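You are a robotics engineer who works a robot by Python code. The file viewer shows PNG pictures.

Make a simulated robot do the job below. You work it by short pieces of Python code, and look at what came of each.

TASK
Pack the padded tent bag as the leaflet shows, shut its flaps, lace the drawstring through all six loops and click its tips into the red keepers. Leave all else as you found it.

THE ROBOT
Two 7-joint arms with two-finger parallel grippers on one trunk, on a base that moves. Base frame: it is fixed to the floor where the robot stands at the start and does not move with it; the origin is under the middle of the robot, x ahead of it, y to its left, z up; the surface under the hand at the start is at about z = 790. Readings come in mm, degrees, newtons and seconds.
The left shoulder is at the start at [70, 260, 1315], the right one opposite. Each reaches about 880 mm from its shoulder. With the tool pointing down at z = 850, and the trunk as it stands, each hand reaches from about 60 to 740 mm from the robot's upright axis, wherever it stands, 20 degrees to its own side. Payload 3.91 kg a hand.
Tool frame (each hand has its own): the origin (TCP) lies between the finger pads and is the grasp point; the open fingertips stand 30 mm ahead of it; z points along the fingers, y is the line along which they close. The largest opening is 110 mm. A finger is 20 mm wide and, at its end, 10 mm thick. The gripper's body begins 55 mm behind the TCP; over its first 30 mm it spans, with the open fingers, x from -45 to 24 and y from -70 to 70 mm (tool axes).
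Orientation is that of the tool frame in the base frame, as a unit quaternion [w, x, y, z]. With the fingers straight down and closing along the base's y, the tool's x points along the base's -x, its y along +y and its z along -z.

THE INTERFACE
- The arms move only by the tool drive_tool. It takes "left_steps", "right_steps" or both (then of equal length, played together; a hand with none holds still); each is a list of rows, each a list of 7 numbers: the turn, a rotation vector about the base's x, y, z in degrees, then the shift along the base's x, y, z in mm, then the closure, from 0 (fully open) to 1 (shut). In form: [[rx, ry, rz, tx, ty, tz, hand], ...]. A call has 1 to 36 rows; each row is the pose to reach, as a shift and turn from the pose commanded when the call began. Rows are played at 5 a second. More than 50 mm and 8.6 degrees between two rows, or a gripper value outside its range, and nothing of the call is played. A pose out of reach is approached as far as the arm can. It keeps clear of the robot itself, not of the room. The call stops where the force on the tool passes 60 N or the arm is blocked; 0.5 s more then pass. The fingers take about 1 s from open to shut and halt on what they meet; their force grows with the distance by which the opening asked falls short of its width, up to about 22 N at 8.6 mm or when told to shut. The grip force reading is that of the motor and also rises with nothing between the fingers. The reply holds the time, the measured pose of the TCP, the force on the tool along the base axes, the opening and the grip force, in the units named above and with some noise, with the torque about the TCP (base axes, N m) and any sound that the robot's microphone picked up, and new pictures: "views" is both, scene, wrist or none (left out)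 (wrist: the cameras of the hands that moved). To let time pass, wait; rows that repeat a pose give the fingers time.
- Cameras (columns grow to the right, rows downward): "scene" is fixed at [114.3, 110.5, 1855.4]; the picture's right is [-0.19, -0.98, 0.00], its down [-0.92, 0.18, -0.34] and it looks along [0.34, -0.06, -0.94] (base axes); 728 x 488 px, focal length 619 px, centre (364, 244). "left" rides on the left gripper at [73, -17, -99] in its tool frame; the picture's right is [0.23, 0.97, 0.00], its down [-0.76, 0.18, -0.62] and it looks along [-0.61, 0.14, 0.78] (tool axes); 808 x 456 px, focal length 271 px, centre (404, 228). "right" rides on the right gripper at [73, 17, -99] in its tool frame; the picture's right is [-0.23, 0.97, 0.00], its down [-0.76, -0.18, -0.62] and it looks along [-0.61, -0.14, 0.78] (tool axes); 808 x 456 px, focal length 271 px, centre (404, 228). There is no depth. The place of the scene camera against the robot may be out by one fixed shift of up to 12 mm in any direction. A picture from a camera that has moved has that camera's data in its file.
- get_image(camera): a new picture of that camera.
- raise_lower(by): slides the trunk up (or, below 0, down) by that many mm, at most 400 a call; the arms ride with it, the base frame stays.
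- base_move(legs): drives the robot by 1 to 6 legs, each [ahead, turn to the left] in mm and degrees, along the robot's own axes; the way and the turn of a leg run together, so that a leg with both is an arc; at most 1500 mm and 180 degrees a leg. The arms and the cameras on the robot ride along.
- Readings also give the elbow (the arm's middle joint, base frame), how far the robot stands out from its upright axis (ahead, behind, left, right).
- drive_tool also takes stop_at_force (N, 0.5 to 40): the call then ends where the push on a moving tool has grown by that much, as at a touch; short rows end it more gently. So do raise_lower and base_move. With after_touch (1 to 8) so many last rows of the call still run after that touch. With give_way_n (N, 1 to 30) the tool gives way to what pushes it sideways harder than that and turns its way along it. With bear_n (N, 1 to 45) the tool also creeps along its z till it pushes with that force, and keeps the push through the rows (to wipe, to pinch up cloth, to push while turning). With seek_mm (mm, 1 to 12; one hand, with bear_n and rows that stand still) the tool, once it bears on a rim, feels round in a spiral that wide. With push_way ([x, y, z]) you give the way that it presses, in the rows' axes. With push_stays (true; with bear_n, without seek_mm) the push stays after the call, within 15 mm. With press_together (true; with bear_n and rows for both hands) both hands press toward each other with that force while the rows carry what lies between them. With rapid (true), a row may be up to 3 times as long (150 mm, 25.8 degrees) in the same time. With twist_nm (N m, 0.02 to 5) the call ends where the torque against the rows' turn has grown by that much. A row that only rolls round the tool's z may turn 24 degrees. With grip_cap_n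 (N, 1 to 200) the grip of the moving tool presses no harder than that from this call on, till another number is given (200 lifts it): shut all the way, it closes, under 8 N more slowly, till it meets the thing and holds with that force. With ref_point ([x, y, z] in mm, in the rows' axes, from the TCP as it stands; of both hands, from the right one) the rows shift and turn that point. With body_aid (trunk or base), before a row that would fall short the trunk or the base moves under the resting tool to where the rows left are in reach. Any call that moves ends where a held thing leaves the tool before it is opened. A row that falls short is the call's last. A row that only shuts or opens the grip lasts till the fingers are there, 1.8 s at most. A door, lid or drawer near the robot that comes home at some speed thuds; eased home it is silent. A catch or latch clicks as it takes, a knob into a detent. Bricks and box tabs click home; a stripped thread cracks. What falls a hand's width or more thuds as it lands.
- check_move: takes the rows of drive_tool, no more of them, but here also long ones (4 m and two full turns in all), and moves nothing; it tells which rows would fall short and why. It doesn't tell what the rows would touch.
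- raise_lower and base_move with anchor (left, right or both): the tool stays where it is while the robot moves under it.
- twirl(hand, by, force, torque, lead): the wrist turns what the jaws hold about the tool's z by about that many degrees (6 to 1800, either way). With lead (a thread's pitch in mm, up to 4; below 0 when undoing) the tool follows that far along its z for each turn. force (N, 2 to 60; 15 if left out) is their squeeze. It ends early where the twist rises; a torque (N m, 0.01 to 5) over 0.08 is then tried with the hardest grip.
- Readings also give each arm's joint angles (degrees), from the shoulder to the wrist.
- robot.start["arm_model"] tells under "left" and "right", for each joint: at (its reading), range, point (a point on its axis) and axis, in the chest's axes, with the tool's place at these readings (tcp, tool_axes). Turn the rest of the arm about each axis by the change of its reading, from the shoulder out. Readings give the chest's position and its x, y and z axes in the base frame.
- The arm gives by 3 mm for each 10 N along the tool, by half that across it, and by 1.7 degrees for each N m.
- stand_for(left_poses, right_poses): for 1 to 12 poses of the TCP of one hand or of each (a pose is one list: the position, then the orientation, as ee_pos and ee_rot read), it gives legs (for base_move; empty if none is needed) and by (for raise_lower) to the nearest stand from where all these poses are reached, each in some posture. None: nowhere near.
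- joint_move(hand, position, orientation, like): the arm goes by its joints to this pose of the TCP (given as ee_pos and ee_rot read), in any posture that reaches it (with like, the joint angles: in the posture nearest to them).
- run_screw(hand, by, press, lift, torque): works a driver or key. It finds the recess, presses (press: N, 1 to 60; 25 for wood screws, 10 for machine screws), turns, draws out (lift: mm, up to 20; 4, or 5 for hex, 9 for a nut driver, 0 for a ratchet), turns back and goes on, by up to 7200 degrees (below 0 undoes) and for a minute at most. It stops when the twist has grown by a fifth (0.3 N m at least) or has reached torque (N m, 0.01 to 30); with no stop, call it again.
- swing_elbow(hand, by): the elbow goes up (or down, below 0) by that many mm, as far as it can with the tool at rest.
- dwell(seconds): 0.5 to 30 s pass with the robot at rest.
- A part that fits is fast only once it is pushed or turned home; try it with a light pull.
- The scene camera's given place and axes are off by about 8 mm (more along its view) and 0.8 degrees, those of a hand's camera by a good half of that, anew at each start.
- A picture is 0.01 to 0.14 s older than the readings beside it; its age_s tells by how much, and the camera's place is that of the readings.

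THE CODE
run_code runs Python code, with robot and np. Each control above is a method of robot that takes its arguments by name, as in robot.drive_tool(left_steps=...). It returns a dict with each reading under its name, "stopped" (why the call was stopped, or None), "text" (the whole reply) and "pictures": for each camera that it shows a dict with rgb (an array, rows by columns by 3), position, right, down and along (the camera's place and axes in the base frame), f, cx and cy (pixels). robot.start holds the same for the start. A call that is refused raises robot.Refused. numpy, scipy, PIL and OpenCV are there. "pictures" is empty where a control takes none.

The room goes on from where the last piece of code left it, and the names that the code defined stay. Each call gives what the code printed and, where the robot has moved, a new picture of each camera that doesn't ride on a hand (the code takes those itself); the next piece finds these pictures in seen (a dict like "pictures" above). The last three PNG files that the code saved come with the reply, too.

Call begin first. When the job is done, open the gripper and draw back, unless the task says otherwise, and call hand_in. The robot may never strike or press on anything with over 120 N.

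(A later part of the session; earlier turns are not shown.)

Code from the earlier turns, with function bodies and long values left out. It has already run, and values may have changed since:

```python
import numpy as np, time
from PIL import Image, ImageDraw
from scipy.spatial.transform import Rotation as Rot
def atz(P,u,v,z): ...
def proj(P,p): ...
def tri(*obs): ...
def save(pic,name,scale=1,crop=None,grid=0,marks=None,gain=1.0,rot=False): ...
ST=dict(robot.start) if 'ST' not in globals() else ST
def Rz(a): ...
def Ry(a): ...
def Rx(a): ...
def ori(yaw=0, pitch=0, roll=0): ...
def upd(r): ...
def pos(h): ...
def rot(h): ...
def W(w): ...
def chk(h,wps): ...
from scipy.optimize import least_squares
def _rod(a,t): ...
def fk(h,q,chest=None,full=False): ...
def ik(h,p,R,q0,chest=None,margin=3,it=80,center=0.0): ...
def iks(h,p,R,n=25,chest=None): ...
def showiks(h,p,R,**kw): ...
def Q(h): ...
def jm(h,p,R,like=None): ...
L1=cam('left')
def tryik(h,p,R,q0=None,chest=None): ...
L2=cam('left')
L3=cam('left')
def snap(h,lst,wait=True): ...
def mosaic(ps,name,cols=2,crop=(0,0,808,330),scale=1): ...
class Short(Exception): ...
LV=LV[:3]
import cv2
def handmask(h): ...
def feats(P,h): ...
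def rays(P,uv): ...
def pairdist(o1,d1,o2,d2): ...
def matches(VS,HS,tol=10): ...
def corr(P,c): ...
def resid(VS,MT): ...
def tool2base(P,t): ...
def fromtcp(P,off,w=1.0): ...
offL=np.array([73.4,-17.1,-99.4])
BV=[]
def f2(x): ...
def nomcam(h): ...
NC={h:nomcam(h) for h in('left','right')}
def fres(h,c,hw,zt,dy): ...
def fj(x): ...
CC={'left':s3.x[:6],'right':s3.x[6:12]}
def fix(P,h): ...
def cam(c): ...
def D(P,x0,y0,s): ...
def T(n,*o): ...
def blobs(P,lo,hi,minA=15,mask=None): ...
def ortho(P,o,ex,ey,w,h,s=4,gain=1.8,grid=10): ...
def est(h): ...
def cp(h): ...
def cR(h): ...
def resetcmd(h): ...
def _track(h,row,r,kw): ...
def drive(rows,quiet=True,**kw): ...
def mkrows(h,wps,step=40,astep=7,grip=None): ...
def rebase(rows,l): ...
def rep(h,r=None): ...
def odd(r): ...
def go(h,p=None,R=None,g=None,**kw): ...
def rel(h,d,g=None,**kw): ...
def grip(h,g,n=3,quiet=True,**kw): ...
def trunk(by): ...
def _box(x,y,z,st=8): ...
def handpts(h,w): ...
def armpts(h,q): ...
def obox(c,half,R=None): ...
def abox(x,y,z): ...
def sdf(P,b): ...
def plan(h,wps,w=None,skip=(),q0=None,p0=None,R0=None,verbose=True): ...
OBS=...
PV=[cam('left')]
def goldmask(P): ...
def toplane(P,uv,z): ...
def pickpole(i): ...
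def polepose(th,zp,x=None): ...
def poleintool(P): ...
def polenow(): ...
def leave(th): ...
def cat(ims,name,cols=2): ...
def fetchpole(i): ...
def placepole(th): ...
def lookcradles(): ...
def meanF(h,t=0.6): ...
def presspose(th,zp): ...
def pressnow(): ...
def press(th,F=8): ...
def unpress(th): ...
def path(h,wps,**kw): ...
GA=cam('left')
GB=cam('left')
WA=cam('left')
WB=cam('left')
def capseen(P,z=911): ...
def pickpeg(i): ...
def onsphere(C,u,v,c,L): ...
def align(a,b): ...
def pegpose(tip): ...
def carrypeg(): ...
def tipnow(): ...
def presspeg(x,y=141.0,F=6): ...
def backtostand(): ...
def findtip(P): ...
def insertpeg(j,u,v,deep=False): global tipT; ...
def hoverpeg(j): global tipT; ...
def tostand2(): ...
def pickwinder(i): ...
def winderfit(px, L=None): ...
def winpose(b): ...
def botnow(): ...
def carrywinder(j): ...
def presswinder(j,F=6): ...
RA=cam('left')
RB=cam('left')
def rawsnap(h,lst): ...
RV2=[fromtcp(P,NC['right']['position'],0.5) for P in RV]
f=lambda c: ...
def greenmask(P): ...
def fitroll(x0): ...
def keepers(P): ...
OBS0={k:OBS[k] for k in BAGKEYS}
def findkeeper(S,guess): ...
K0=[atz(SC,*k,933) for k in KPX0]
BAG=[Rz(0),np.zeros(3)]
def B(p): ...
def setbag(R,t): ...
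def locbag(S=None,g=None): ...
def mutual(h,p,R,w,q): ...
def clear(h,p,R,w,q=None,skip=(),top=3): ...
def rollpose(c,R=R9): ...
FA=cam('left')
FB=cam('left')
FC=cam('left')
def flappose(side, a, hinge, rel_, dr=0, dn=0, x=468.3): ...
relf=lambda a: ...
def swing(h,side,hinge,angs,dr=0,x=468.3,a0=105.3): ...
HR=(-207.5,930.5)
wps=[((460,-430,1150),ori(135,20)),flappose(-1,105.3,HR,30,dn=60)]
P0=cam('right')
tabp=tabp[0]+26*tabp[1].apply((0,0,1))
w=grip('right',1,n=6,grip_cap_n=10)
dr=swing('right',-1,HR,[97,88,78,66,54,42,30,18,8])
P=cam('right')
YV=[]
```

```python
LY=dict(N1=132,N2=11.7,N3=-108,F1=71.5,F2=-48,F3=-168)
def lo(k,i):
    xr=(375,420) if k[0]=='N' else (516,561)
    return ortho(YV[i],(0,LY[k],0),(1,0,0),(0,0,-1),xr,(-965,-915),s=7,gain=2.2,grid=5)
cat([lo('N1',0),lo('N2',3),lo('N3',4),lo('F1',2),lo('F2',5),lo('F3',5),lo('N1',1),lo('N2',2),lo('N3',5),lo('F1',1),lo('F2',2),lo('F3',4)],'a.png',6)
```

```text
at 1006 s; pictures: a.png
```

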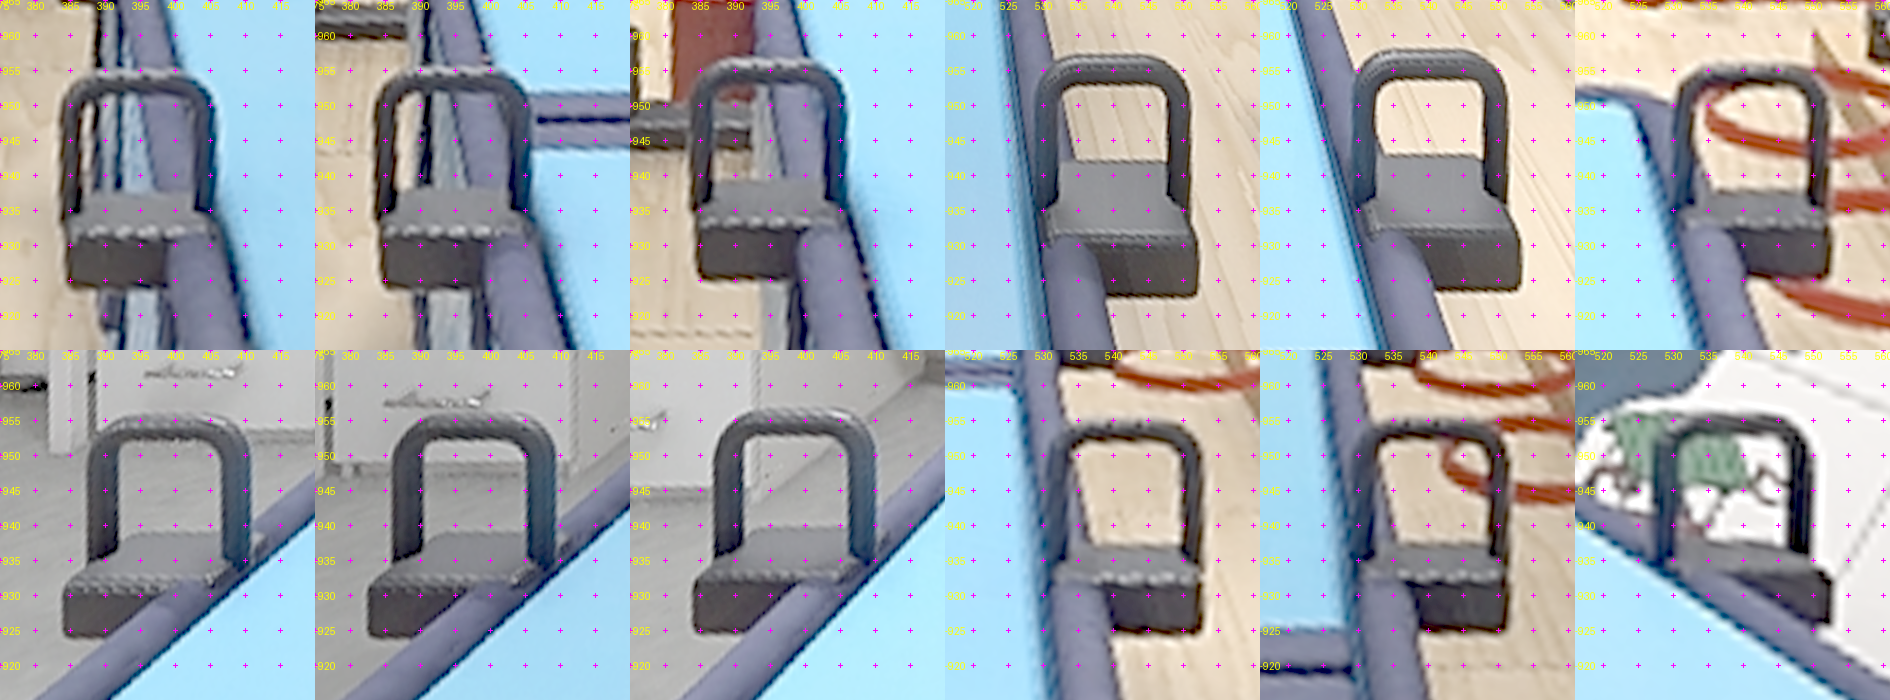

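```python
ZV=[]
go('left',(480,0,1060),ori(-135,10))
for p,R in [((480,100,1040),ori(180,-5)),((470,100,1020),ori(135,10)),((520,100,1000),ori(90,20)),((420,100,1000),ori(90,20)),((420,0,1010),ori(90,20)),((520,0,1010),ori(90,20))]:
    try: go('left',p,R); ZV.append(cam('left'))
    except Short as e: print(e)
path('left',[((470,100,1060),ori(135,0)),((450,380,1080),ori(180))])
XV=[]
for p,R in [((480,-150,1040),ori(180,-5)),((420,-220,1000),ori(100,35)),((520,-120,1000),ori(90,35)),((420,-40,1000),ori(90,35)),((520,60,1000),ori(80,35)),((480,-60,1040),ori(170,0)),((480,-140,1010),ori(-110,15)),((420,-140,1010),ori(-90,15)),((500,-40,1010),ori(-90,15))]:
    try: go('right',p,R,g=W(90)); XV.append(cam('right'))
    except Short as e: print(e)
path('right',[((470,-150,1060),ori(-135,0)),((430,-400,1080),ori(180))])
def keeperpx(P,k):
    g=proj(P,k); u,v=map(int,np.round(g))
    if not(12<u<795 and 12<v<300) or handmask(P['h'])[v,u]==0 or (k-P['position'])@P['along']<30: return None
    rad=int(max(6,2200/np.linalg.norm(k-P['position'])))
    if u-rad<0 or v-rad<0: return None
    w=P['rgb'][v-rad:v+rad+1,u-rad:u+rad+1].astype(float); rr=(w[...,0]-w[...,1])/(w[...,0]+30)
    m=(rr<0.5*np.percentile(rr,70)).astype(np.uint8); n,lab,st,ce=cv2.connectedComponentsWithStats(m)
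    c=[i for i in range(1,n) if st[i,0]>0 and st[i,1]>0 and st[i,0]+st[i,2]<2*rad+1 and st[i,1]+st[i,3]<2*rad+1 and st[i,4]>8]
    if not c or np.percentile(rr,70)<0.25: return None
    i=min(c,key=lambda i:np.linalg.norm(ce[i]-rad)); return (u-rad+ce[i][0],v-rad+ce[i][1])
KO=[[],[]]
for j in(0,1):
    for P in YV+ZV+XV+[FA,FB,FC]:
        k=keeperpx(P,B(K0[j])+[0,0,2])
        if k: KO[j].append((P,*k))
    print([(o[0]['h'],np.round(atz(*o,934)[:2],1).tolist()) for o in KO[j]],tri(*KO[j]))
```

```text
[('left', [547.0, 158.0]), ('left', [544.2, 160.3]), ('left', [544.1, 162.4]), ('left', [545.5, 164.8]), ('left', [544.5, 163.4])] (array([544.7, 161. , 936.2]), [1.6, 1.1, 0.5, 1.0, 1.5])
[('right', [391.3, -199.0]), ('right', [390.8, -197.3]), ('right', [389.7, -200.6])] (array([ 390.7, -198.5,  934.3]), [0.8, 1.2, 1.4])
at 1043 s; pictures: scene
```

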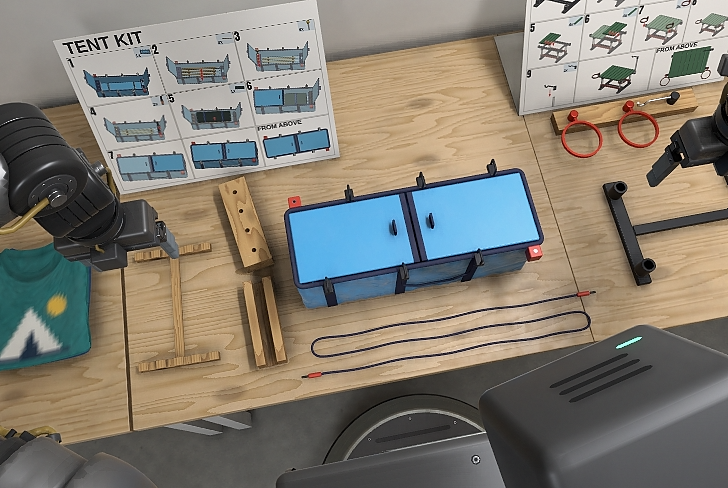

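```python
def rawof(P): return P['raw'] if 'raw' in P else fromtcp(P,NC['left']['position'],0.5)
LS=[fromtcp(P,offL,0.5) for P in LV+[L1,L2,L3]+BV[:5]]+[P['raw'] for P in PV+[GA,GB,WA,WB,RA,RB,FA,FB,FC]+YV+ZV]
RS=RV2+[P['raw'] for P in XV]
HS=['left']*len(LS)+['right']*len(RS); AV=LS+RS
t=time.time()
MA=matches([corr(P,CC[h]) for P,h in zip(AV,HS)],HS,tol=5); print(len(MA),sum(len(m[2]) for m in MA),time.time()-t)
I=np.concatenate([np.full(len(m[2]),m[0]) for m in MA]); J=np.concatenate([np.full(len(m[2]),m[1]) for m in MA]); UA=np.vstack([m[2] for m in MA]); UB=np.vstack([m[3] for m in MA]); XX=np.vstack([m[4] for m in MA]); WT=np.concatenate([np.full(len(m[2]),1/np.sqrt(max(1,len(m[2])/25))) for m in MA])
O0=np.array([P['position'] for P in AV]); RC0=np.array([Rot.from_matrix(np.array([P['right'],P['down'],P['along']]).T).as_matrix() for P in AV]); isR=np.array([h=='right' for h in HS])
def geom(cl,cr):
    c=np.where(isR[:,None],cr,cl); O=O0+np.einsum('nij,nj->ni',RC0,c[:,:3]); RC=RC0@Rot.from_rotvec(np.radians(c[:,3:6])).as_matrix()
    def dirs(K,U):
        d=np.einsum('nij,nj->ni',RC[K],np.c_[(U[:,0]-404)/271.1,(U[:,1]-228)/271.1,np.ones(len(K))]); return d/np.linalg.norm(d,axis=1)[:,None]
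    d1=dirs(I,UA); d2=dirs(J,UB); b=O[J]-O[I]; bl=b/np.linalg.norm(b,axis=1)[:,None]; n1=np.cross(bl,d1); n2=np.cross(bl,d2)
    e=271*np.einsum('ij,ij->i',n1,d2)/np.sqrt((n1**2).sum(1)+(n2**2).sum(1))
    n=np.cross(d1,d2); nn=(n**2).sum(1); t1=np.einsum('ij,ij->i',np.cross(b,d2),n)/nn
    return e,O[I,2]+d1[:,2]*t1,np.sqrt(nn)
e,z,sn=geom(CC['left'],CC['right']); tab=(np.abs(z-792)<6)&(sn>0.25)&(np.abs(e)<1.5); print(tab.sum(),np.median(z[tab&~isR[I]&~isR[J]]),np.median(z[tab&isR[I]&isR[J]]),(tab&isR[I]&isR[J]).sum())
def fj(x,wf=1.0):
    e,z,sn=geom(x[:6],x[6:12])
    return np.r_[e*WT*0.5,((z-790)*sn*WT*0.5)[tab],wf*fres('left',x[:6],*x[12:15]),wf*fres('right',x[6:12],*x[12:15]),(x[13]-29)/3.0,x[14]/1.0]
s6=least_squares(fj,np.r_[CC['left'],CC['right'],9.6,30,0],loss='soft_l1',f_scale=0.3); np.set_printoptions(suppress=True,linewidth=160)
print(np.round(s6.x,2)); print(np.round(np.r_[CC['left'],CC['right']],2))
e,z,sn=geom(s6.x[:6],s6.x[6:12]); print(np.median(np.abs(e)),np.median(z[tab]))
print(np.round(fres('left',s6.x[:6],*s6.x[12:15]),1)); print(np.round(fres('right',s6.x[6:12],*s6.x[12:15]),1))
```

```text
871 24710 420.2115309238434
5133 791.1369455819539 789.995162287223 172
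[-0.67 -0.35 -9.25  0.05 -0.14 -0.06  0.69 -2.81 -0.46 -0.12  0.17 -0.24  9.74 29.73  1.  ]
[-0.54 -1.15 -6.35 -0.03 -0.16 -0.05  0.5  -2.8   1.42  0.    0.12 -0.19]
0.3400821395765012 790.1760654138877
[-0.3 -0.2 -0.1  0.2  0.3 -0.1 -0.  -0.3 -0.   0.2  0.9  0.2 -0.4 -0.2 -0.5  0.5  0.7 -0.8 -0.4 -0.2]
[-0.3  0.1 -0.6  0.4  0.5 -0.3 -0.7 -0.3 -0.1  0.4 -0.3 -0.6 -0.8 -0.2 -0.7  0.8  0.2  0.4  1.5 -0.4  0.2  1.6]
at 1043 s; pictures: none, as the robot has not moved
```

```python
CC['left']=s6.x[:6]; CC['right']=s6.x[6:12]
TC={h:dict(corr(NC[h],CC[h]),cx=403.5,cy=227.5) for h in('left','right')}
def refix(P):
    Q_=corr(P['raw'],CC[P['h']]); Q_['cx']=403.5; Q_['cy']=227.5; Q_['h']=P['h']; return Q_
YV=[refix(P) for P in YV]; ZV=[refix(P) for P in ZV]; XV=[refix(P) for P in XV]
for j in(0,1):
    o=[(refix(a_),u,v) for a_,u,v in KO[j]]; print(tri(*o))
LY=dict(N1=131.3,N2=11.5,N3=-108.3,F1=71.5,F2=-48.3,F3=-168)
def lo2(k,P):
    xr=(375,420) if k[0]=='N' else (516,561)
    return ortho(P,(0,LY[k],0),(1,0,0),(0,0,-1),xr,(-965,-915),s=7,gain=2.2,grid=5)
cat([lo2(k,YV[i]) for k,i in(('N1',0),('N2',3),('N3',4),('F1',2),('F2',5),('F3',5),('N1',1),('N2',2),('N3',5),('F1',1),('F2',2),('F3',4))]+[lo2(k,XV[i]) for k,i in(('N1',3),('N2',3),('N3',1),('F1',4),('F2',2),('F3',1))],'a.png',6)
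wps=[((330,260,960),ori(-110,10)),((285,185,880),ori(-90,10))]
plan('left',wps,w=40)
path('left',[(*wps[0],W(40)),wps[1]]); TA=cam('left')
go('left',(285,180,845),ori(-90,10),step=10); TB=cam('left')
cat([ortho(Q_,(0,0,794.5),(1,0,0),(0,1,0),(255,310),(130,210),s=9,gain=1.2,grid=5) for Q_ in(TA,TB)],'b.png',2)
```

```text
(array([545.7, 161.6, 936. ]), [0.7, 0.7, 0.1, 0.6, 0.6])
(array([ 390.5, -199.4,  934.5]), [0.6, 0.7, 0.8])
[330. 260. 960.] ikerr 0.0 [  85   47 -119  132  -57  -19   57] [(80.4, 'finger', 'wallL'), (81.2, 'finger', 'wallN'), (85.9, 'finger', 'lidL')]
[285. 185. 880.] ikerr 0.0 [  69   33 -121  128  -52  -39   83] [(42.0, 'finger', 'winders'), (55.4, 'body', 'N1b'), (56.4, 'body', 'N1')]
at 1048 s; pictures: scene, a.png, b.png
```

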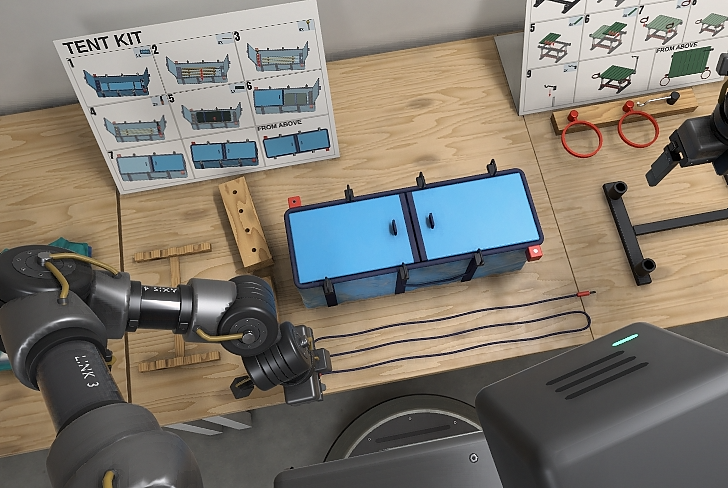

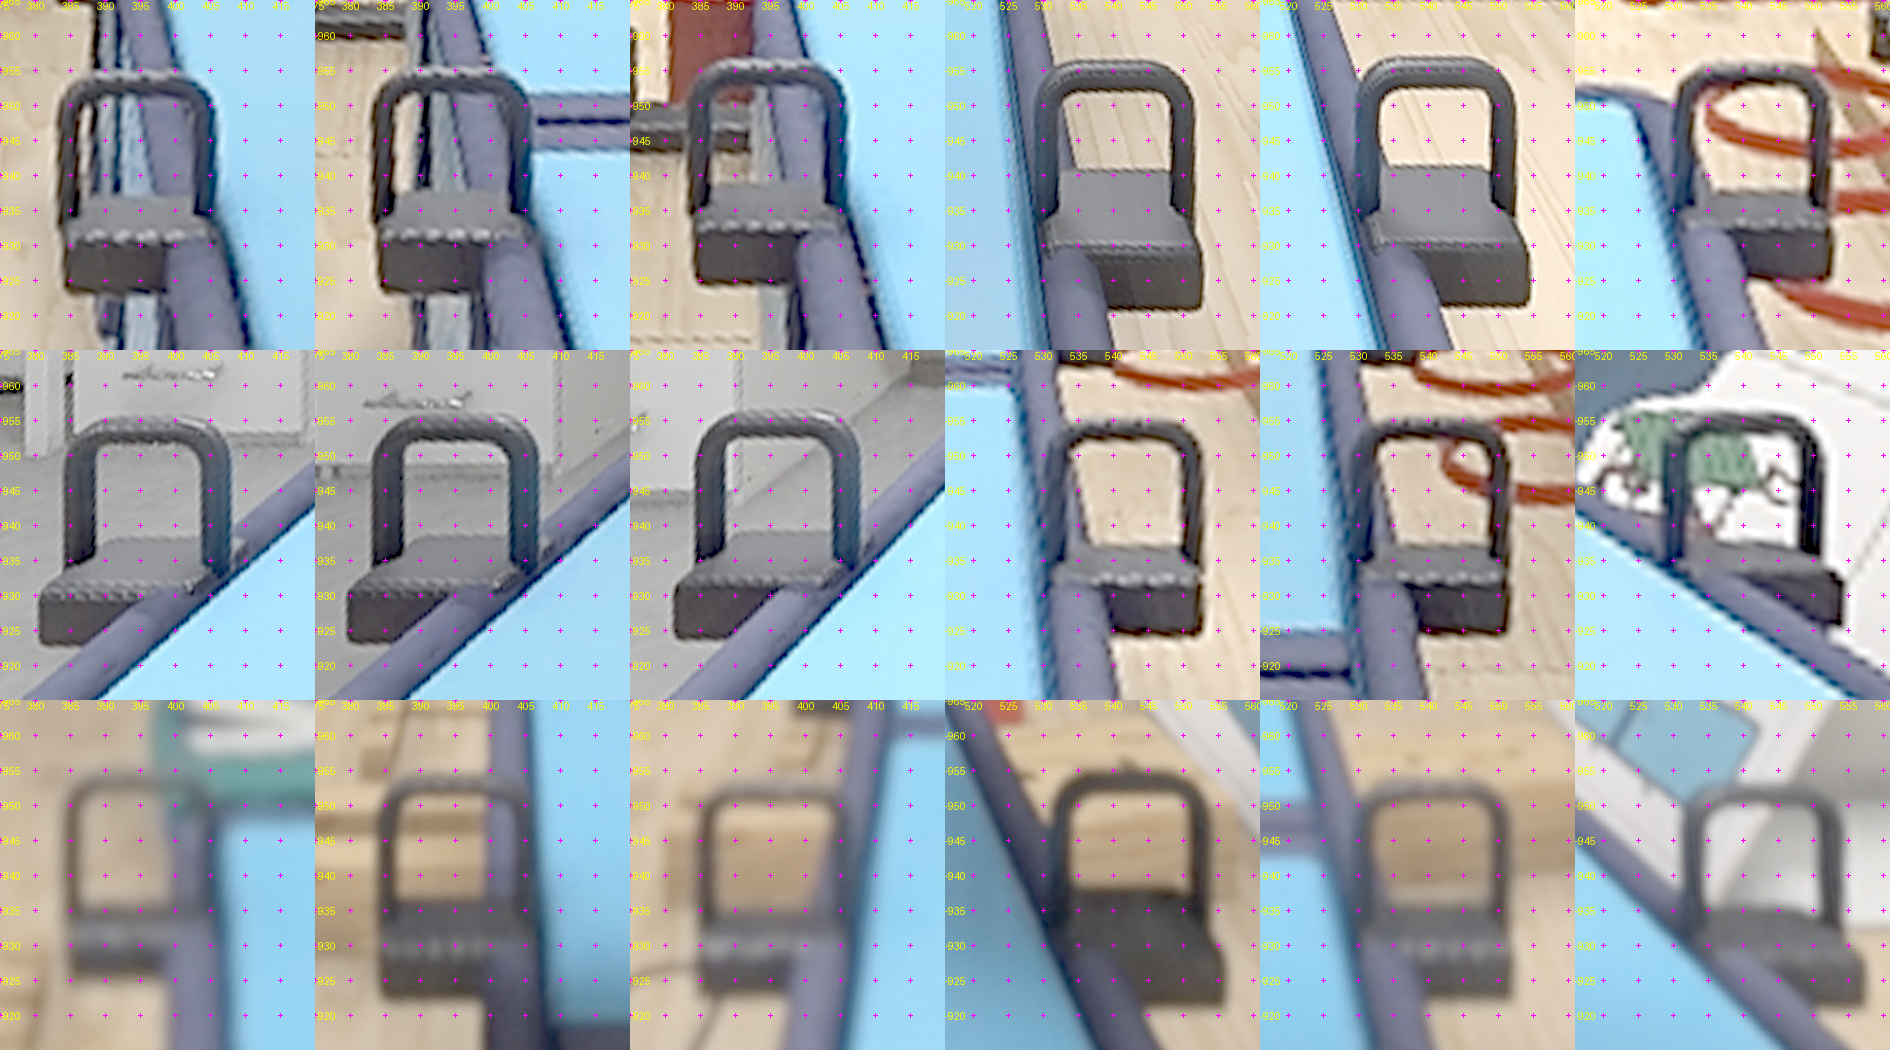

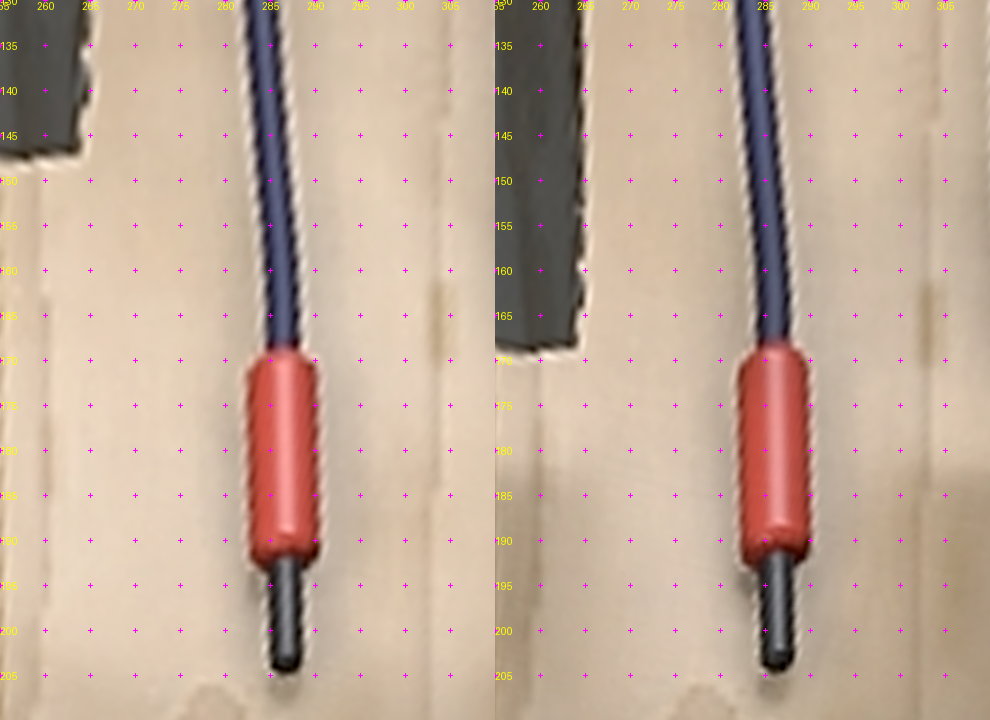

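```python
lib5=r'''
OTH={'left':'right','right':'left'}
def unit(v): v=np.array(v,float); return v/np.linalg.norm(v)
def grasppose(r,d,role,g,phi=25,roll=0,hgt=1.5):
    d=unit(d); u=unit(np.array([0,0,1.])-d*d[2]); u=Rot.from_rotvec(np.radians(roll)*d).apply(u); f=d if role=='push' else -d
    s,c=np.sin(np.radians(phi)),np.cos(np.radians(phi)); z=f*s-u*c; x=-f*c-u*s; R=Rot.from_matrix(np.array([x,np.cross(z,x),z]).T)
    cor=np.array(r,float)+d*(g if role=='push' else 22-g)-hgt*u
    return cor-R.apply((-10,0,30)),R
def redsoft(P):
    a=P['rgb'].astype(np.float32); rr=(a[...,0]-np.maximum(a[...,1],a[...,2]))/(a[...,0]+12)
    return np.clip((rr-0.2)/0.16,0,1)
def raybox(o,D,R,p,lo,hi):
    ol=R.inv().apply(o-p); Dl=R.inv().apply(D); inv=1/np.where(np.abs(Dl)<1e-9,1e-9,Dl)
    t1=(np.array(lo)-ol)*inv; t2=(np.array(hi)-ol)*inv; tn=np.minimum(t1,t2).max(1); tf=np.maximum(t1,t2).min(1)
    return np.where((tn<tf)&(tf>0),tn,np.inf)
def occl(P,D,own):
    t=np.full(len(D),np.inf)
    for h in('left','right'):
        w=ST[h+'_width']/2; m=0.3 if h==own else 1.5
        if h==own: R=Rot.from_matrix(np.array([P['right'],P['down'],P['along']]).T@np.array([TC[h]['right'],TC[h]['down'],TC[h]['along']])); p=P['position']-R.apply(TC[h]['position'])
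        else: R=rot(h); p=cp(h)
        for sg in(1,-1):
            ys=sorted((sg*(w+0.7-m),sg*(w+11+m))); t=np.minimum(t,raybox(P['position'],D,R,p,(-10-m,ys[0],-55),(10+m,ys[1],30+m)))
        if h==own: t=np.minimum(t,raybox(P['position'],D,R,p,(-45,-54,-100),(24.5,54,-54.5)))
    return t
def cylsd(o,D,r,d):
    # soft silhouette of the sleeve: smallest signed distance along each ray
    c=r+11*d; t0=D@(c-o); ts=t0[:,None]+np.linspace(-13,13,27)[None]; X=o+D[:,None]*ts[...,None]-c
    a=X@d; rad=np.sqrt(np.maximum((X*X).sum(-1)-a*a,0)); q1=rad-2.8; q2=np.abs(a)-9.8
    sd=np.sqrt(np.maximum(q1,0)**2+np.maximum(q2,0)**2)+np.minimum(np.maximum(q1,q2),0)-1.2
    i=np.argmax(sd<0,1); first=np.where((sd<0).any(1),ts[np.arange(len(D)),i],ts[np.arange(len(D)),sd.argmin(1)])
    return sd.min(1),first
def fittip(views,r0,d0,prior=(3,3,3,8,5),show='t.png',extra=None):
    r0=np.array(r0,float); d0=unit(d0); e1=unit(np.cross(d0,[0.3,0.1,1] if abs(d0[2])>0.9 else [0,0,1])); e2=np.cross(e1,d0); data=[]
    for P in views:
        u,v=np.round(proj(P,r0+11*d0)).astype(int); hw=int(min(45,22*P['f']/np.linalg.norm(r0-P['position'])))
        uu,vv=np.meshgrid(np.arange(max(0,u-hw),min(807,u+hw)),np.arange(max(0,v-hw),min(455,v+hw))); uv=np.c_[uu.ravel(),vv.ravel()]
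        D=rays(P,uv.astype(float)); data.append((P,D,redsoft(P)[uv[:,1],uv[:,0]],occl(P,D,P['h']),uv))
    def mod(x):
        d=unit(d0+np.radians(x[3])*e2+np.radians(x[4])*e1); return r0+11*d0+x[:3]-11*d,d
    x=np.zeros(5)
    for sig in(1.5,0.7,0.35):
        r,d=mod(x); use=[]
        for P,D,m,to,uv in data:
            sd,tf=cylsd(P['position'],D,r,d); use.append(((to>tf-1.0)|(m>0.5))&(sd<4+3*sig))
        def f(x):
            r,d=mod(x); out=[]
            for (P,D,m,to,uv),k in zip(data,use):
                sd,_=cylsd(P['position'],D[k],r,d); out.append(1/(1+np.exp(np.clip(sd/sig,-30,30)))-m[k])
            return np.concatenate(out+[x/np.array(prior)])
        x=least_squares(f,x,diff_step=None,x_scale=[1,1,1,3,3],loss='soft_l1',f_scale=0.4,max_nfev=20).x
    r,d=mod(x)
    if show: showtip(views,r,d,show,extra)
    return r,d
def showtip(views,r,d,name,extra=None):
    ims=[]
    for P in views:
        u,v=np.round(proj(P,r+14*d)).astype(int); cr=(u-50,v-50,u+50,v+50); im=save(P,None,4,cr,gain=1.5); dr=ImageDraw.Draw(im)
        n=unit(np.cross(d,r-P['position'])); T_=lambda p:tuple((proj(P,p)-cr[:2]+0.5)*4); m=np.cross(d,n)
        for a,rad in((0,4),(22,4),(34,2)): dr.line([T_(r+a*d+rad*(np.cos(t)*n+np.sin(t)*m)) for t in np.linspace(0,2*np.pi,17)],fill=(0,255,0))
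        for e in (extra or []): dr.line([T_(p) for p in e],fill=(255,255,0))
        ims.append(im)
    cat(ims,name,len(ims))
TIP={}
def settip(h,r,d): TIP.update(h=h,r=cR(h).inv().apply(np.array(r)-cp(h)),d=cR(h).inv().apply(unit(d)))
def tipw(): h=TIP['h']; return cp(h)+cR(h).apply(TIP['r']),cR(h).apply(TIP['d'])
def holdpose(r,d,roll=0):
    # pose of the holding hand that puts the tip's rear at r, pointing along d, the hand upright but for roll
    d=unit(d); u=unit(np.array([0,0,1.])-d*d[2]); u=Rot.from_rotvec(np.radians(roll)*d).apply(u)
    dT=TIP['d']; uT=unit(np.array([0,0,-1.])+dT*dT[2])
    R=Rot.from_matrix(np.array([d,u,np.cross(d,u)]).T@np.array([dT,uT,np.cross(dT,uT)]))
    return np.array(r,float)-R.apply(TIP['r']),R
def describe():
    r,d=TIP['r'],TIP['d']; c=np.array([-10,0,30.]); a=(c-r)@d; uT=unit(np.array([0,0,-1.])+d*d[2]); push=d[0]<0
    print('tip in',TIP['h'],'push' if push else 'recv','grip',round(a if push else 22-a,1),'hgt',round((r-c)@uT,1),'phi',round(np.degrees(np.arcsin(abs(d[2]))),1),'yoff',np.round((r+11*d)[1],1),'yaw',round(np.degrees(d[1]),1))
'''
open('lib5.py','w').write(lib5); exec(lib5)
path('left',[((300,230,960),ori(-90,10)),((400,330,1050),ori(-90,15))])
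tb=atz(cam('scene'),586,293,794); print(tb)
wps=[((400,-370,1000),ori(120,0)),((tb[0],tb[1]-8,880),ori(90,5))]
plan('right',wps,w=30); path('right',[(*wps[0],W(34)),wps[1]]); TA=cam('right')
go('right',(tb[0],tb[1]-8,842),ori(90,5),step=10); TB=cam('right')
cat([ortho(Q_,(0,0,794),(1,0,0),(0,1,0),(tb[0]-25,tb[0]+25),(tb[1]-35,tb[1]+35),s=7,gain=1.2,grid=5) for Q_ in(TA,TB)],'b.png',2)
r,d=fittip([TB],tb+[0,11,0],(0,-1,0),prior=(4,4,0.01,0.01,8)); print(r,d)
```

```text
[ 336.67250431 -310.61733359  794.        ]
[ 400. -370. 1000.] ikerr 0.3 [  97   55 -124  122  -64  -11   33] [(120.0, 'finger', 'kit'), (145.1, 'finger', 'wallR'), (147.0, 'finger', 'keepR')]
[ 337. -319.  880.] ikerr 0.0 [  75   51 -124  119  -47  -27   58] [(38.7, 'finger', 'kit'), (75.4, 'finger', 'table'), (81.3, 'body', 'keepR')]
[ 336.51048061 -294.89801237  794.00012438] [ 0.00419499 -0.9999912  -0.00000071]
at 1055 s; pictures: scene, b.png, t.png
```

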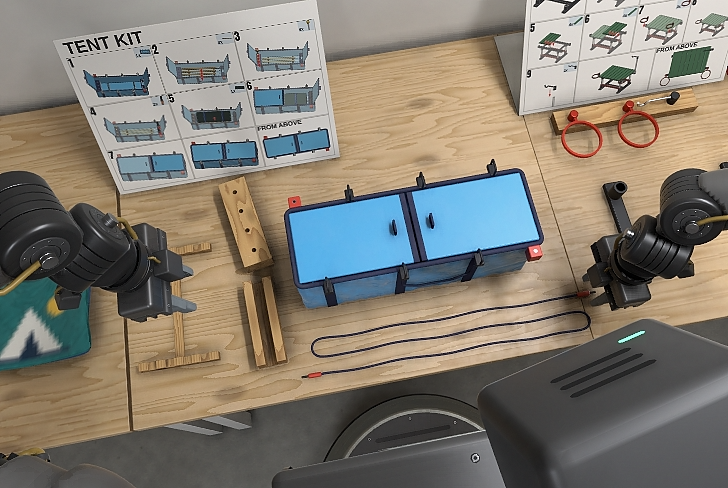

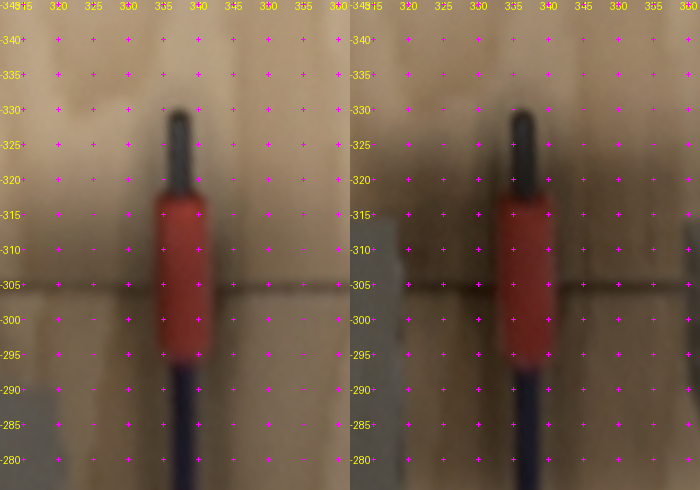

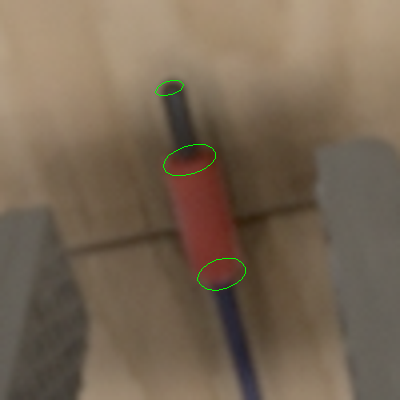

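```python
def redsoft(P):
    a=P['rgb'].astype(np.float32); R_,G_,B_=a[...,0],a[...,1],a[...,2]; rr=np.minimum(R_-G_,R_-2*G_+B_)/(R_+12)
    return np.clip((rr-0.12)/0.2,0,1)
r,d=fittip([TB],r,d,prior=(4,4,0.01,0.01,8),show=None); print(r,d)
p,R=grasppose(r,d,'recv',8,phi=5,hgt=1.6)
go('right',p+[0,0,12],R,g=W(22),step=8,hold=1)
rr_=go('right',p+[0,0,-2],R,step=1,stop_at_force=2); print(est('right')-p)
if rr_['stopped']: rel('right',(0,0,0.7))
print(grip('right',1,n=4),meanF('right'))
P=cam('right'); r,d=fittip([P],r,d,prior=(4,4,0.01,0.01,8),show=None); settip('right',r,d); describe()
rel('right',(0,5,30),step=6); P2=cam('right')
showtip([P2],*tipw(),'t.png'); print(ST['right_width'],meanF('right'))
```

```text
[ 336.95980149 -294.66999566  794.00018027] [-0.0165832  -0.99986249 -0.00000094]
right pos [ 336.  -322.5  821.1] z [ 0.    0.09 -1.  ] F [0.7, 0.1, -0.5] w 22.0 q [  67   49 -124  109  -39  -27   51]
   > stopped in row 15 (right hand): the force on the tool changed by as much as was asked; the commanded pose now lies on the row's line, as far along as the tool got
[ 0.09210547 -1.57320468 -0.5090789 ]
6.6 [-0.9  0.4  0.6]
tip in right recv grip 6.1 hgt 1.6 phi 4.9 yoff 0.1 yaw 2.5
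6.6 [ 0.2 -0.2  0.2]
at 1064 s; pictures: scene, t.png
```

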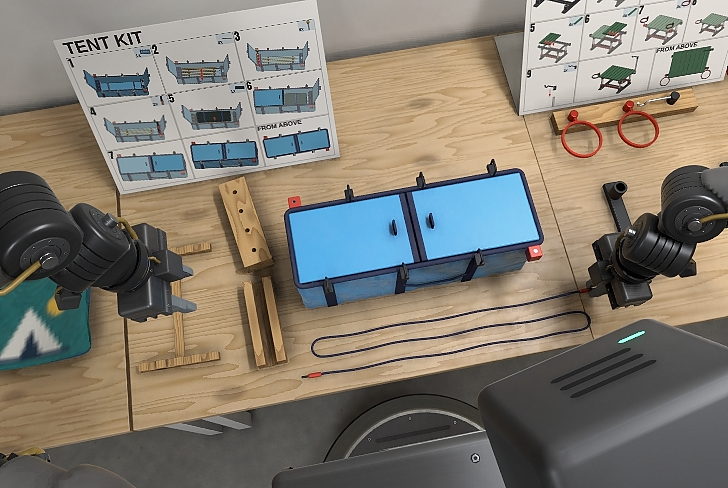

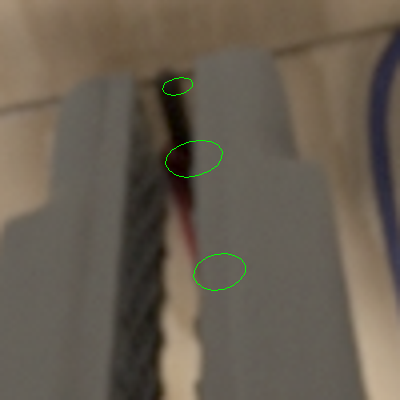

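```python
def nominal(h,role,g,phi,hgt):
    p,R=grasppose((0,0,0),(0,-1,0),role,g,phi=phi,hgt=hgt); TIP.update(h=h,r=R.inv().apply(-p),d=R.inv().apply([0,-1,0]))
nominal('right','recv',7,5,1.5); describe()
DY=np.array([0,-1.,0]); H0=np.array([440,-45,1000.])
wps=[holdpose((330,-200,890),DY),holdpose((330,-45,940),DY),holdpose((350,-45,1000),DY),holdpose(H0,DY,22)]
plan('right',wps)
path('right',wps,step=15,astep=4); print(ST['right_width'])
r,d=tipw()
p,R=grasppose(r,d,'push',9,roll=-24)
wps=[((440,150,1100),ori(-90,20)),(p-45*R.apply([0,0,1])-20*d,R),(p,R)]
plan('left',wps,w=22)
```

```text
tip in right recv grip 7.0 hgt 1.5 phi 5.0 yoff 0.0 yaw 0.0
[ 330. -228.  918.] ikerr 0.0 [  78   36 -121  127  -58  -30   83] [(33.4, 'body', 'keepR'), (38.7, 'body', 'wallR'), (39.6, 'body', 'wallN')]
[330. -73. 968.] ikerr 0.0 [  83    8 -114  125  -68  -22  113] [(34.3, 'finger', 'keepR'), (45.0, 'body', 'keepR'), (50.7, 'body', 'wallR')]
[ 350.  -73. 1028.] ikerr 0.0 [  92   10 -109  128  -69  -12  116] [(41.8, 'finger', 'N3'), (48.3, 'finger', 'N3b'), (58.7, 'finger', 'wallN')]
[ 430.  -73. 1026.] ikerr 0.0 [  93    7 -115  125  -74  -33  116] [(46.4, 'finger', 'N3'), (60.9, 'finger', 'lidR'), (61.3, 'finger', 'wallN')]
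6.6
[ 440.  150. 1100.] ikerr 0.0 [  97   37 -104  123  -59    1   85] [(114.3, 'finger', 'N1'), (129.8, 'finger', 'lidL'), (130.8, 'finger', 'wallL')]
[ 465.    7. 1057.] ikerr 0.0 [  87   14 -103   89  -56   26   84] [(38.9, 'hand', 'other'), (68.8, 'finger', 'tabL'), (81.9, 'finger', 'tabR')]
[ 449.  -32. 1020.] ikerr 0.0 [  83    9 -104   86  -54   22   85] [(3.2, 'hand', 'other'), (32.6, 'finger', 'tabR'), (49.3, 'finger', 'lidR')]
at 1071 s; pictures: scene
```

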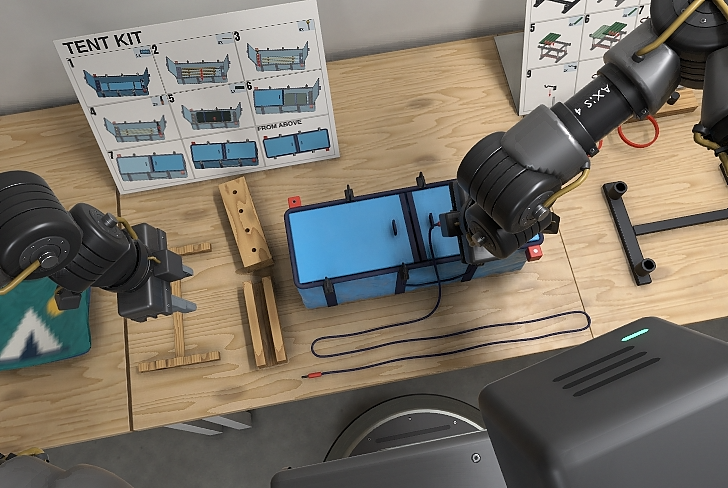

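```python
chk('left',wps)
path('left',[(*wps[0],W(24)),wps[1]],step=25)
PL=cam('left'); PR=cam('right')
r0,d0=tipw(); r,d=fittip([PL,PR],r0,d0,prior=(2,3,2,8,2)); print(np.round(r-r0,1),np.round(d,3))
save(PL,'a.png',1.5,(150,0,700,330),gain=1.5)
```

```text
every row is in reach
[-1.1 -0.8 -0.4] [-0.013 -0.999 -0.05 ]
at 1075 s; pictures: scene, t.png, a.png
```

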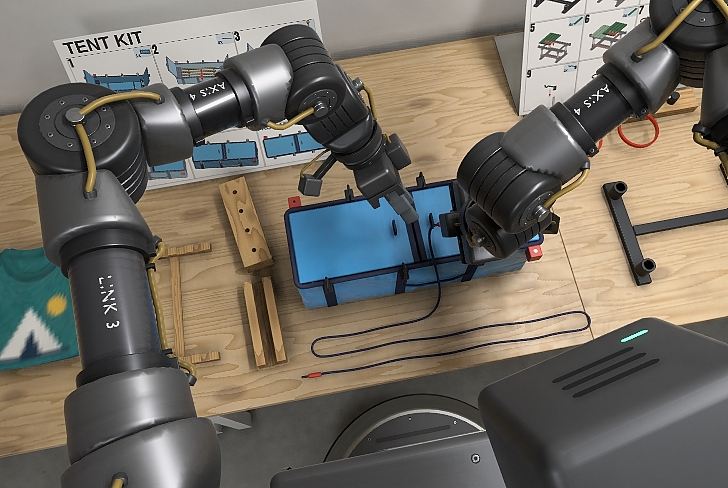

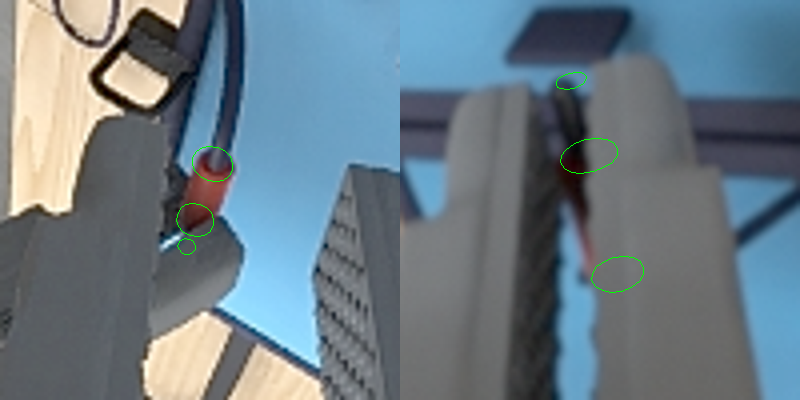

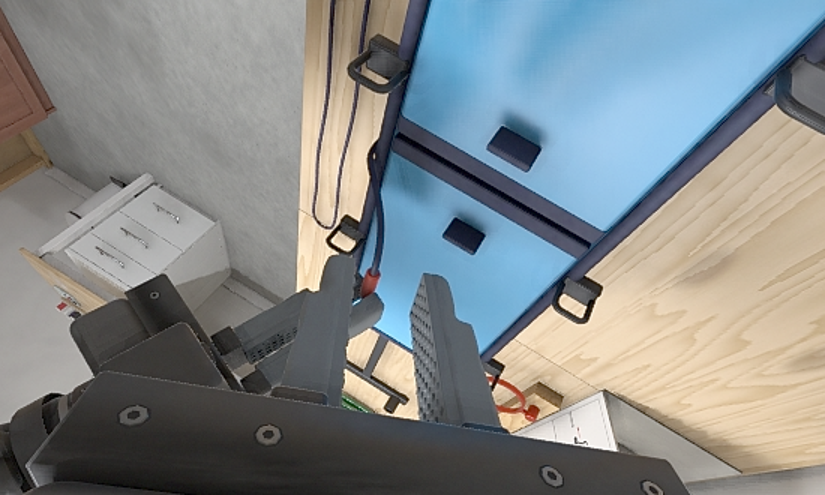

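```python
def toolof(P):
    h=P['h']; R=Rot.from_matrix(np.array([P['right'],P['down'],P['along']]).T@np.array([TC[h]['right'],TC[h]['down'],TC[h]['along']])); return P['position']-R.apply(TC[h]['position']),R
def intool(P,r,d):
    p,R=toolof(P); return R.inv().apply(r-p),R.inv().apply(d)
def desc(rT,dT):
    c=np.array([-10,0,30.]); a=(c-rT)@dT; uT=unit(np.array([0,0,-1.])+dT*dT[2]); push=dT[0]<0
    return dict(role='push' if push else 'recv',grip=round(float(a if push else 22-a),1),hgt=round(float((rT-c)@uT),1),phi=round(float(np.degrees(np.arcsin(abs(dT[2])))),1),yoff=round(float((rT+(4 if push else 18)*dT)[1]),1),yaw=round(float(np.degrees(dT[1])),1))
def look2(taker,r0=None,d0=None,extra=None):
    global PT,PH,NEW
    if r0 is None: r0,d0=tipw()
    PT=cam(taker); PH=cam(OTH[taker]); r,d=fittip([PT,PH],r0,d0,prior=(2,3,2,5,2),extra=extra)
    NEW=intool(PT,r,d); print('moved',np.round(r-r0,1),'dir',np.round(d,3),'| in taker:',desc(*NEW)); return r,d
d=unit(d*[0,1,0.5]); p,R=grasppose(r,d,'push',9,roll=-24)
go('left',p-12*R.apply([0,0,1])-3*d,R,step=8,stop_at_force=2)
go('left',p,R,step=2,stop_at_force=2)
r,d=look2('left',r,d); print(meanF('left'),ST['right_ft_force'])
```

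```text
moved [ 0.1 -1.7  3. ] dir [-0.013 -0.98  -0.2  ] | in taker: {'role': 'push', 'grip': 8.5, 'hgt': 2.9, 'phi': 34.3, 'yoff': 0.2, 'yaw': 3.5}
[ 0.3  1.  -0.9] [0.6, -0.2, -0.2]
at 1080 s; pictures: scene, t.png
```

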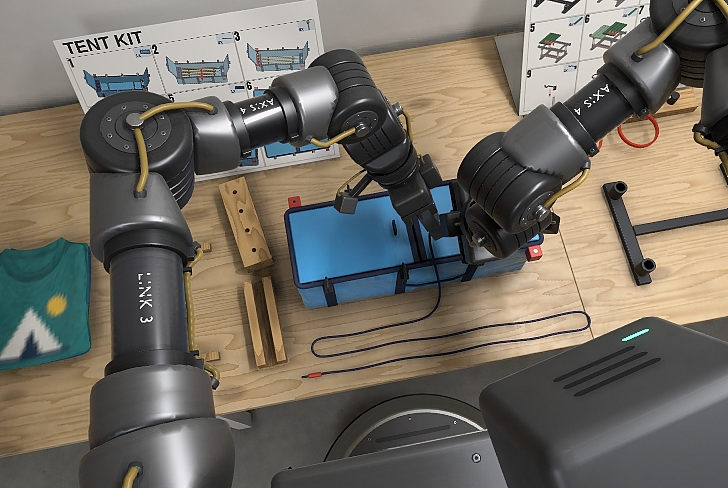

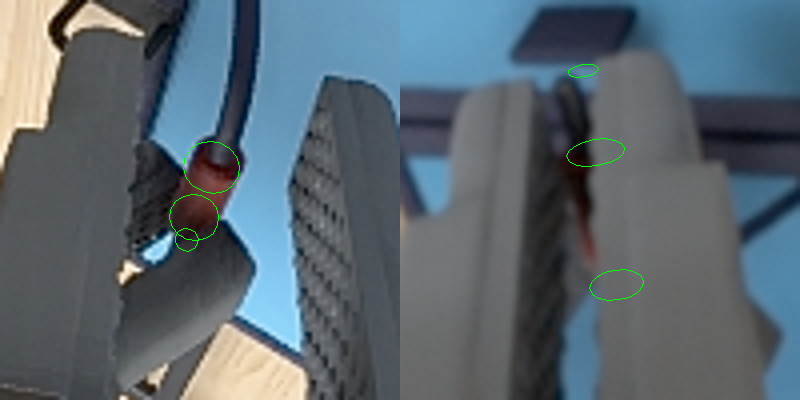

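```python
def look2(taker,r0=None,d0=None,extra=None,new=True):
    global PT,PH,NEW
    if r0 is None: r0,d0=tipw()
    if new: PT=cam(taker); PH=cam(OTH[taker])
    r,d=fittip([PT,PH],r0,d0,prior=(1.5,0.7,1.0,0.05,0.05),extra=extra)
    NEW=intool(PT,r,d); print('moved',np.round(r-r0,1),'| in taker:',desc(*NEW),'nominal',desc(*intool(PT,r0,d0))); return r,d
r,d=look2('left',new=False)
```

```text
moved [-1.2 -3.2  0.7] | in taker: {'role': 'push', 'grip': 7.1, 'hgt': 2.7, 'phi': 23.6, 'yoff': 0.6, 'yaw': -0.5} nominal {'role': 'push', 'grip': 10.3, 'hgt': 2.5, 'phi': 23.6, 'yoff': 2.0, 'yaw': -0.5}
at 1080 s; pictures: t.png
```

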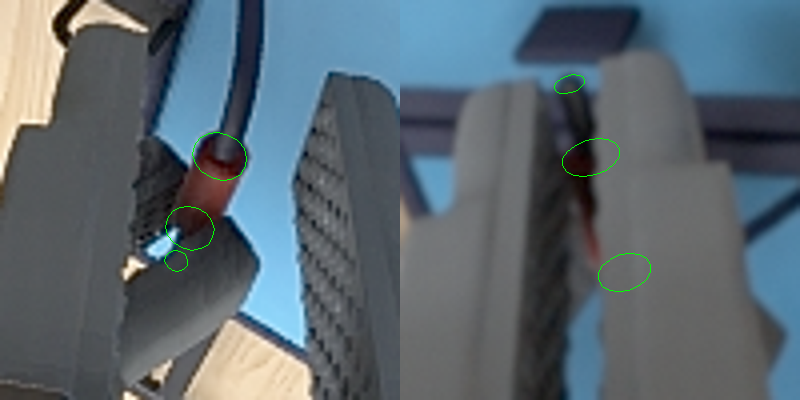

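```python
rep('left'); rep('right'); describe(); print(tipw())
PL=cam('left'); PR=cam('right'); S=cam('scene')
cat([save(PL,None,1,gain=1.3),save(PR,None,1,gain=1.3)],'a.png',2)
save(S,'s.png',2)
r,d=look2('left')
```

```text
left pos [ 447.   -33.4 1019.7] z [-0.37 -0.4  -0.84] F [0.3, 1.0, -0.9] w 24.5 q [  84    8 -104   86  -55   22   86]
right pos [ 430.1  -74.2 1024.4] z [ 0.37  0.09 -0.93] F [0.6, -0.2, -0.2] w 6.6 q [  95    5 -119  125  -69  -33  117]
tip in right recv grip 7.0 hgt 1.5 phi 5.0 yoff 0.0 yaw 0.0
(array([439.94854549, -44.79920614, 999.9031806 ]), array([-0.0011589 , -0.99999906, -0.00072748]))
moved [-1.  -3.2  0.7] | in taker: {'role': 'push', 'grip': 7.1, 'hgt': 2.6, 'phi': 23.6, 'yoff': 0.7, 'yaw': -0.5} nominal {'role': 'push', 'grip': 10.2, 'hgt': 2.3, 'phi': 23.6, 'yoff': 1.9, 'yaw': -0.5}
at 1080 s; pictures: a.png, s.png, t.png
```

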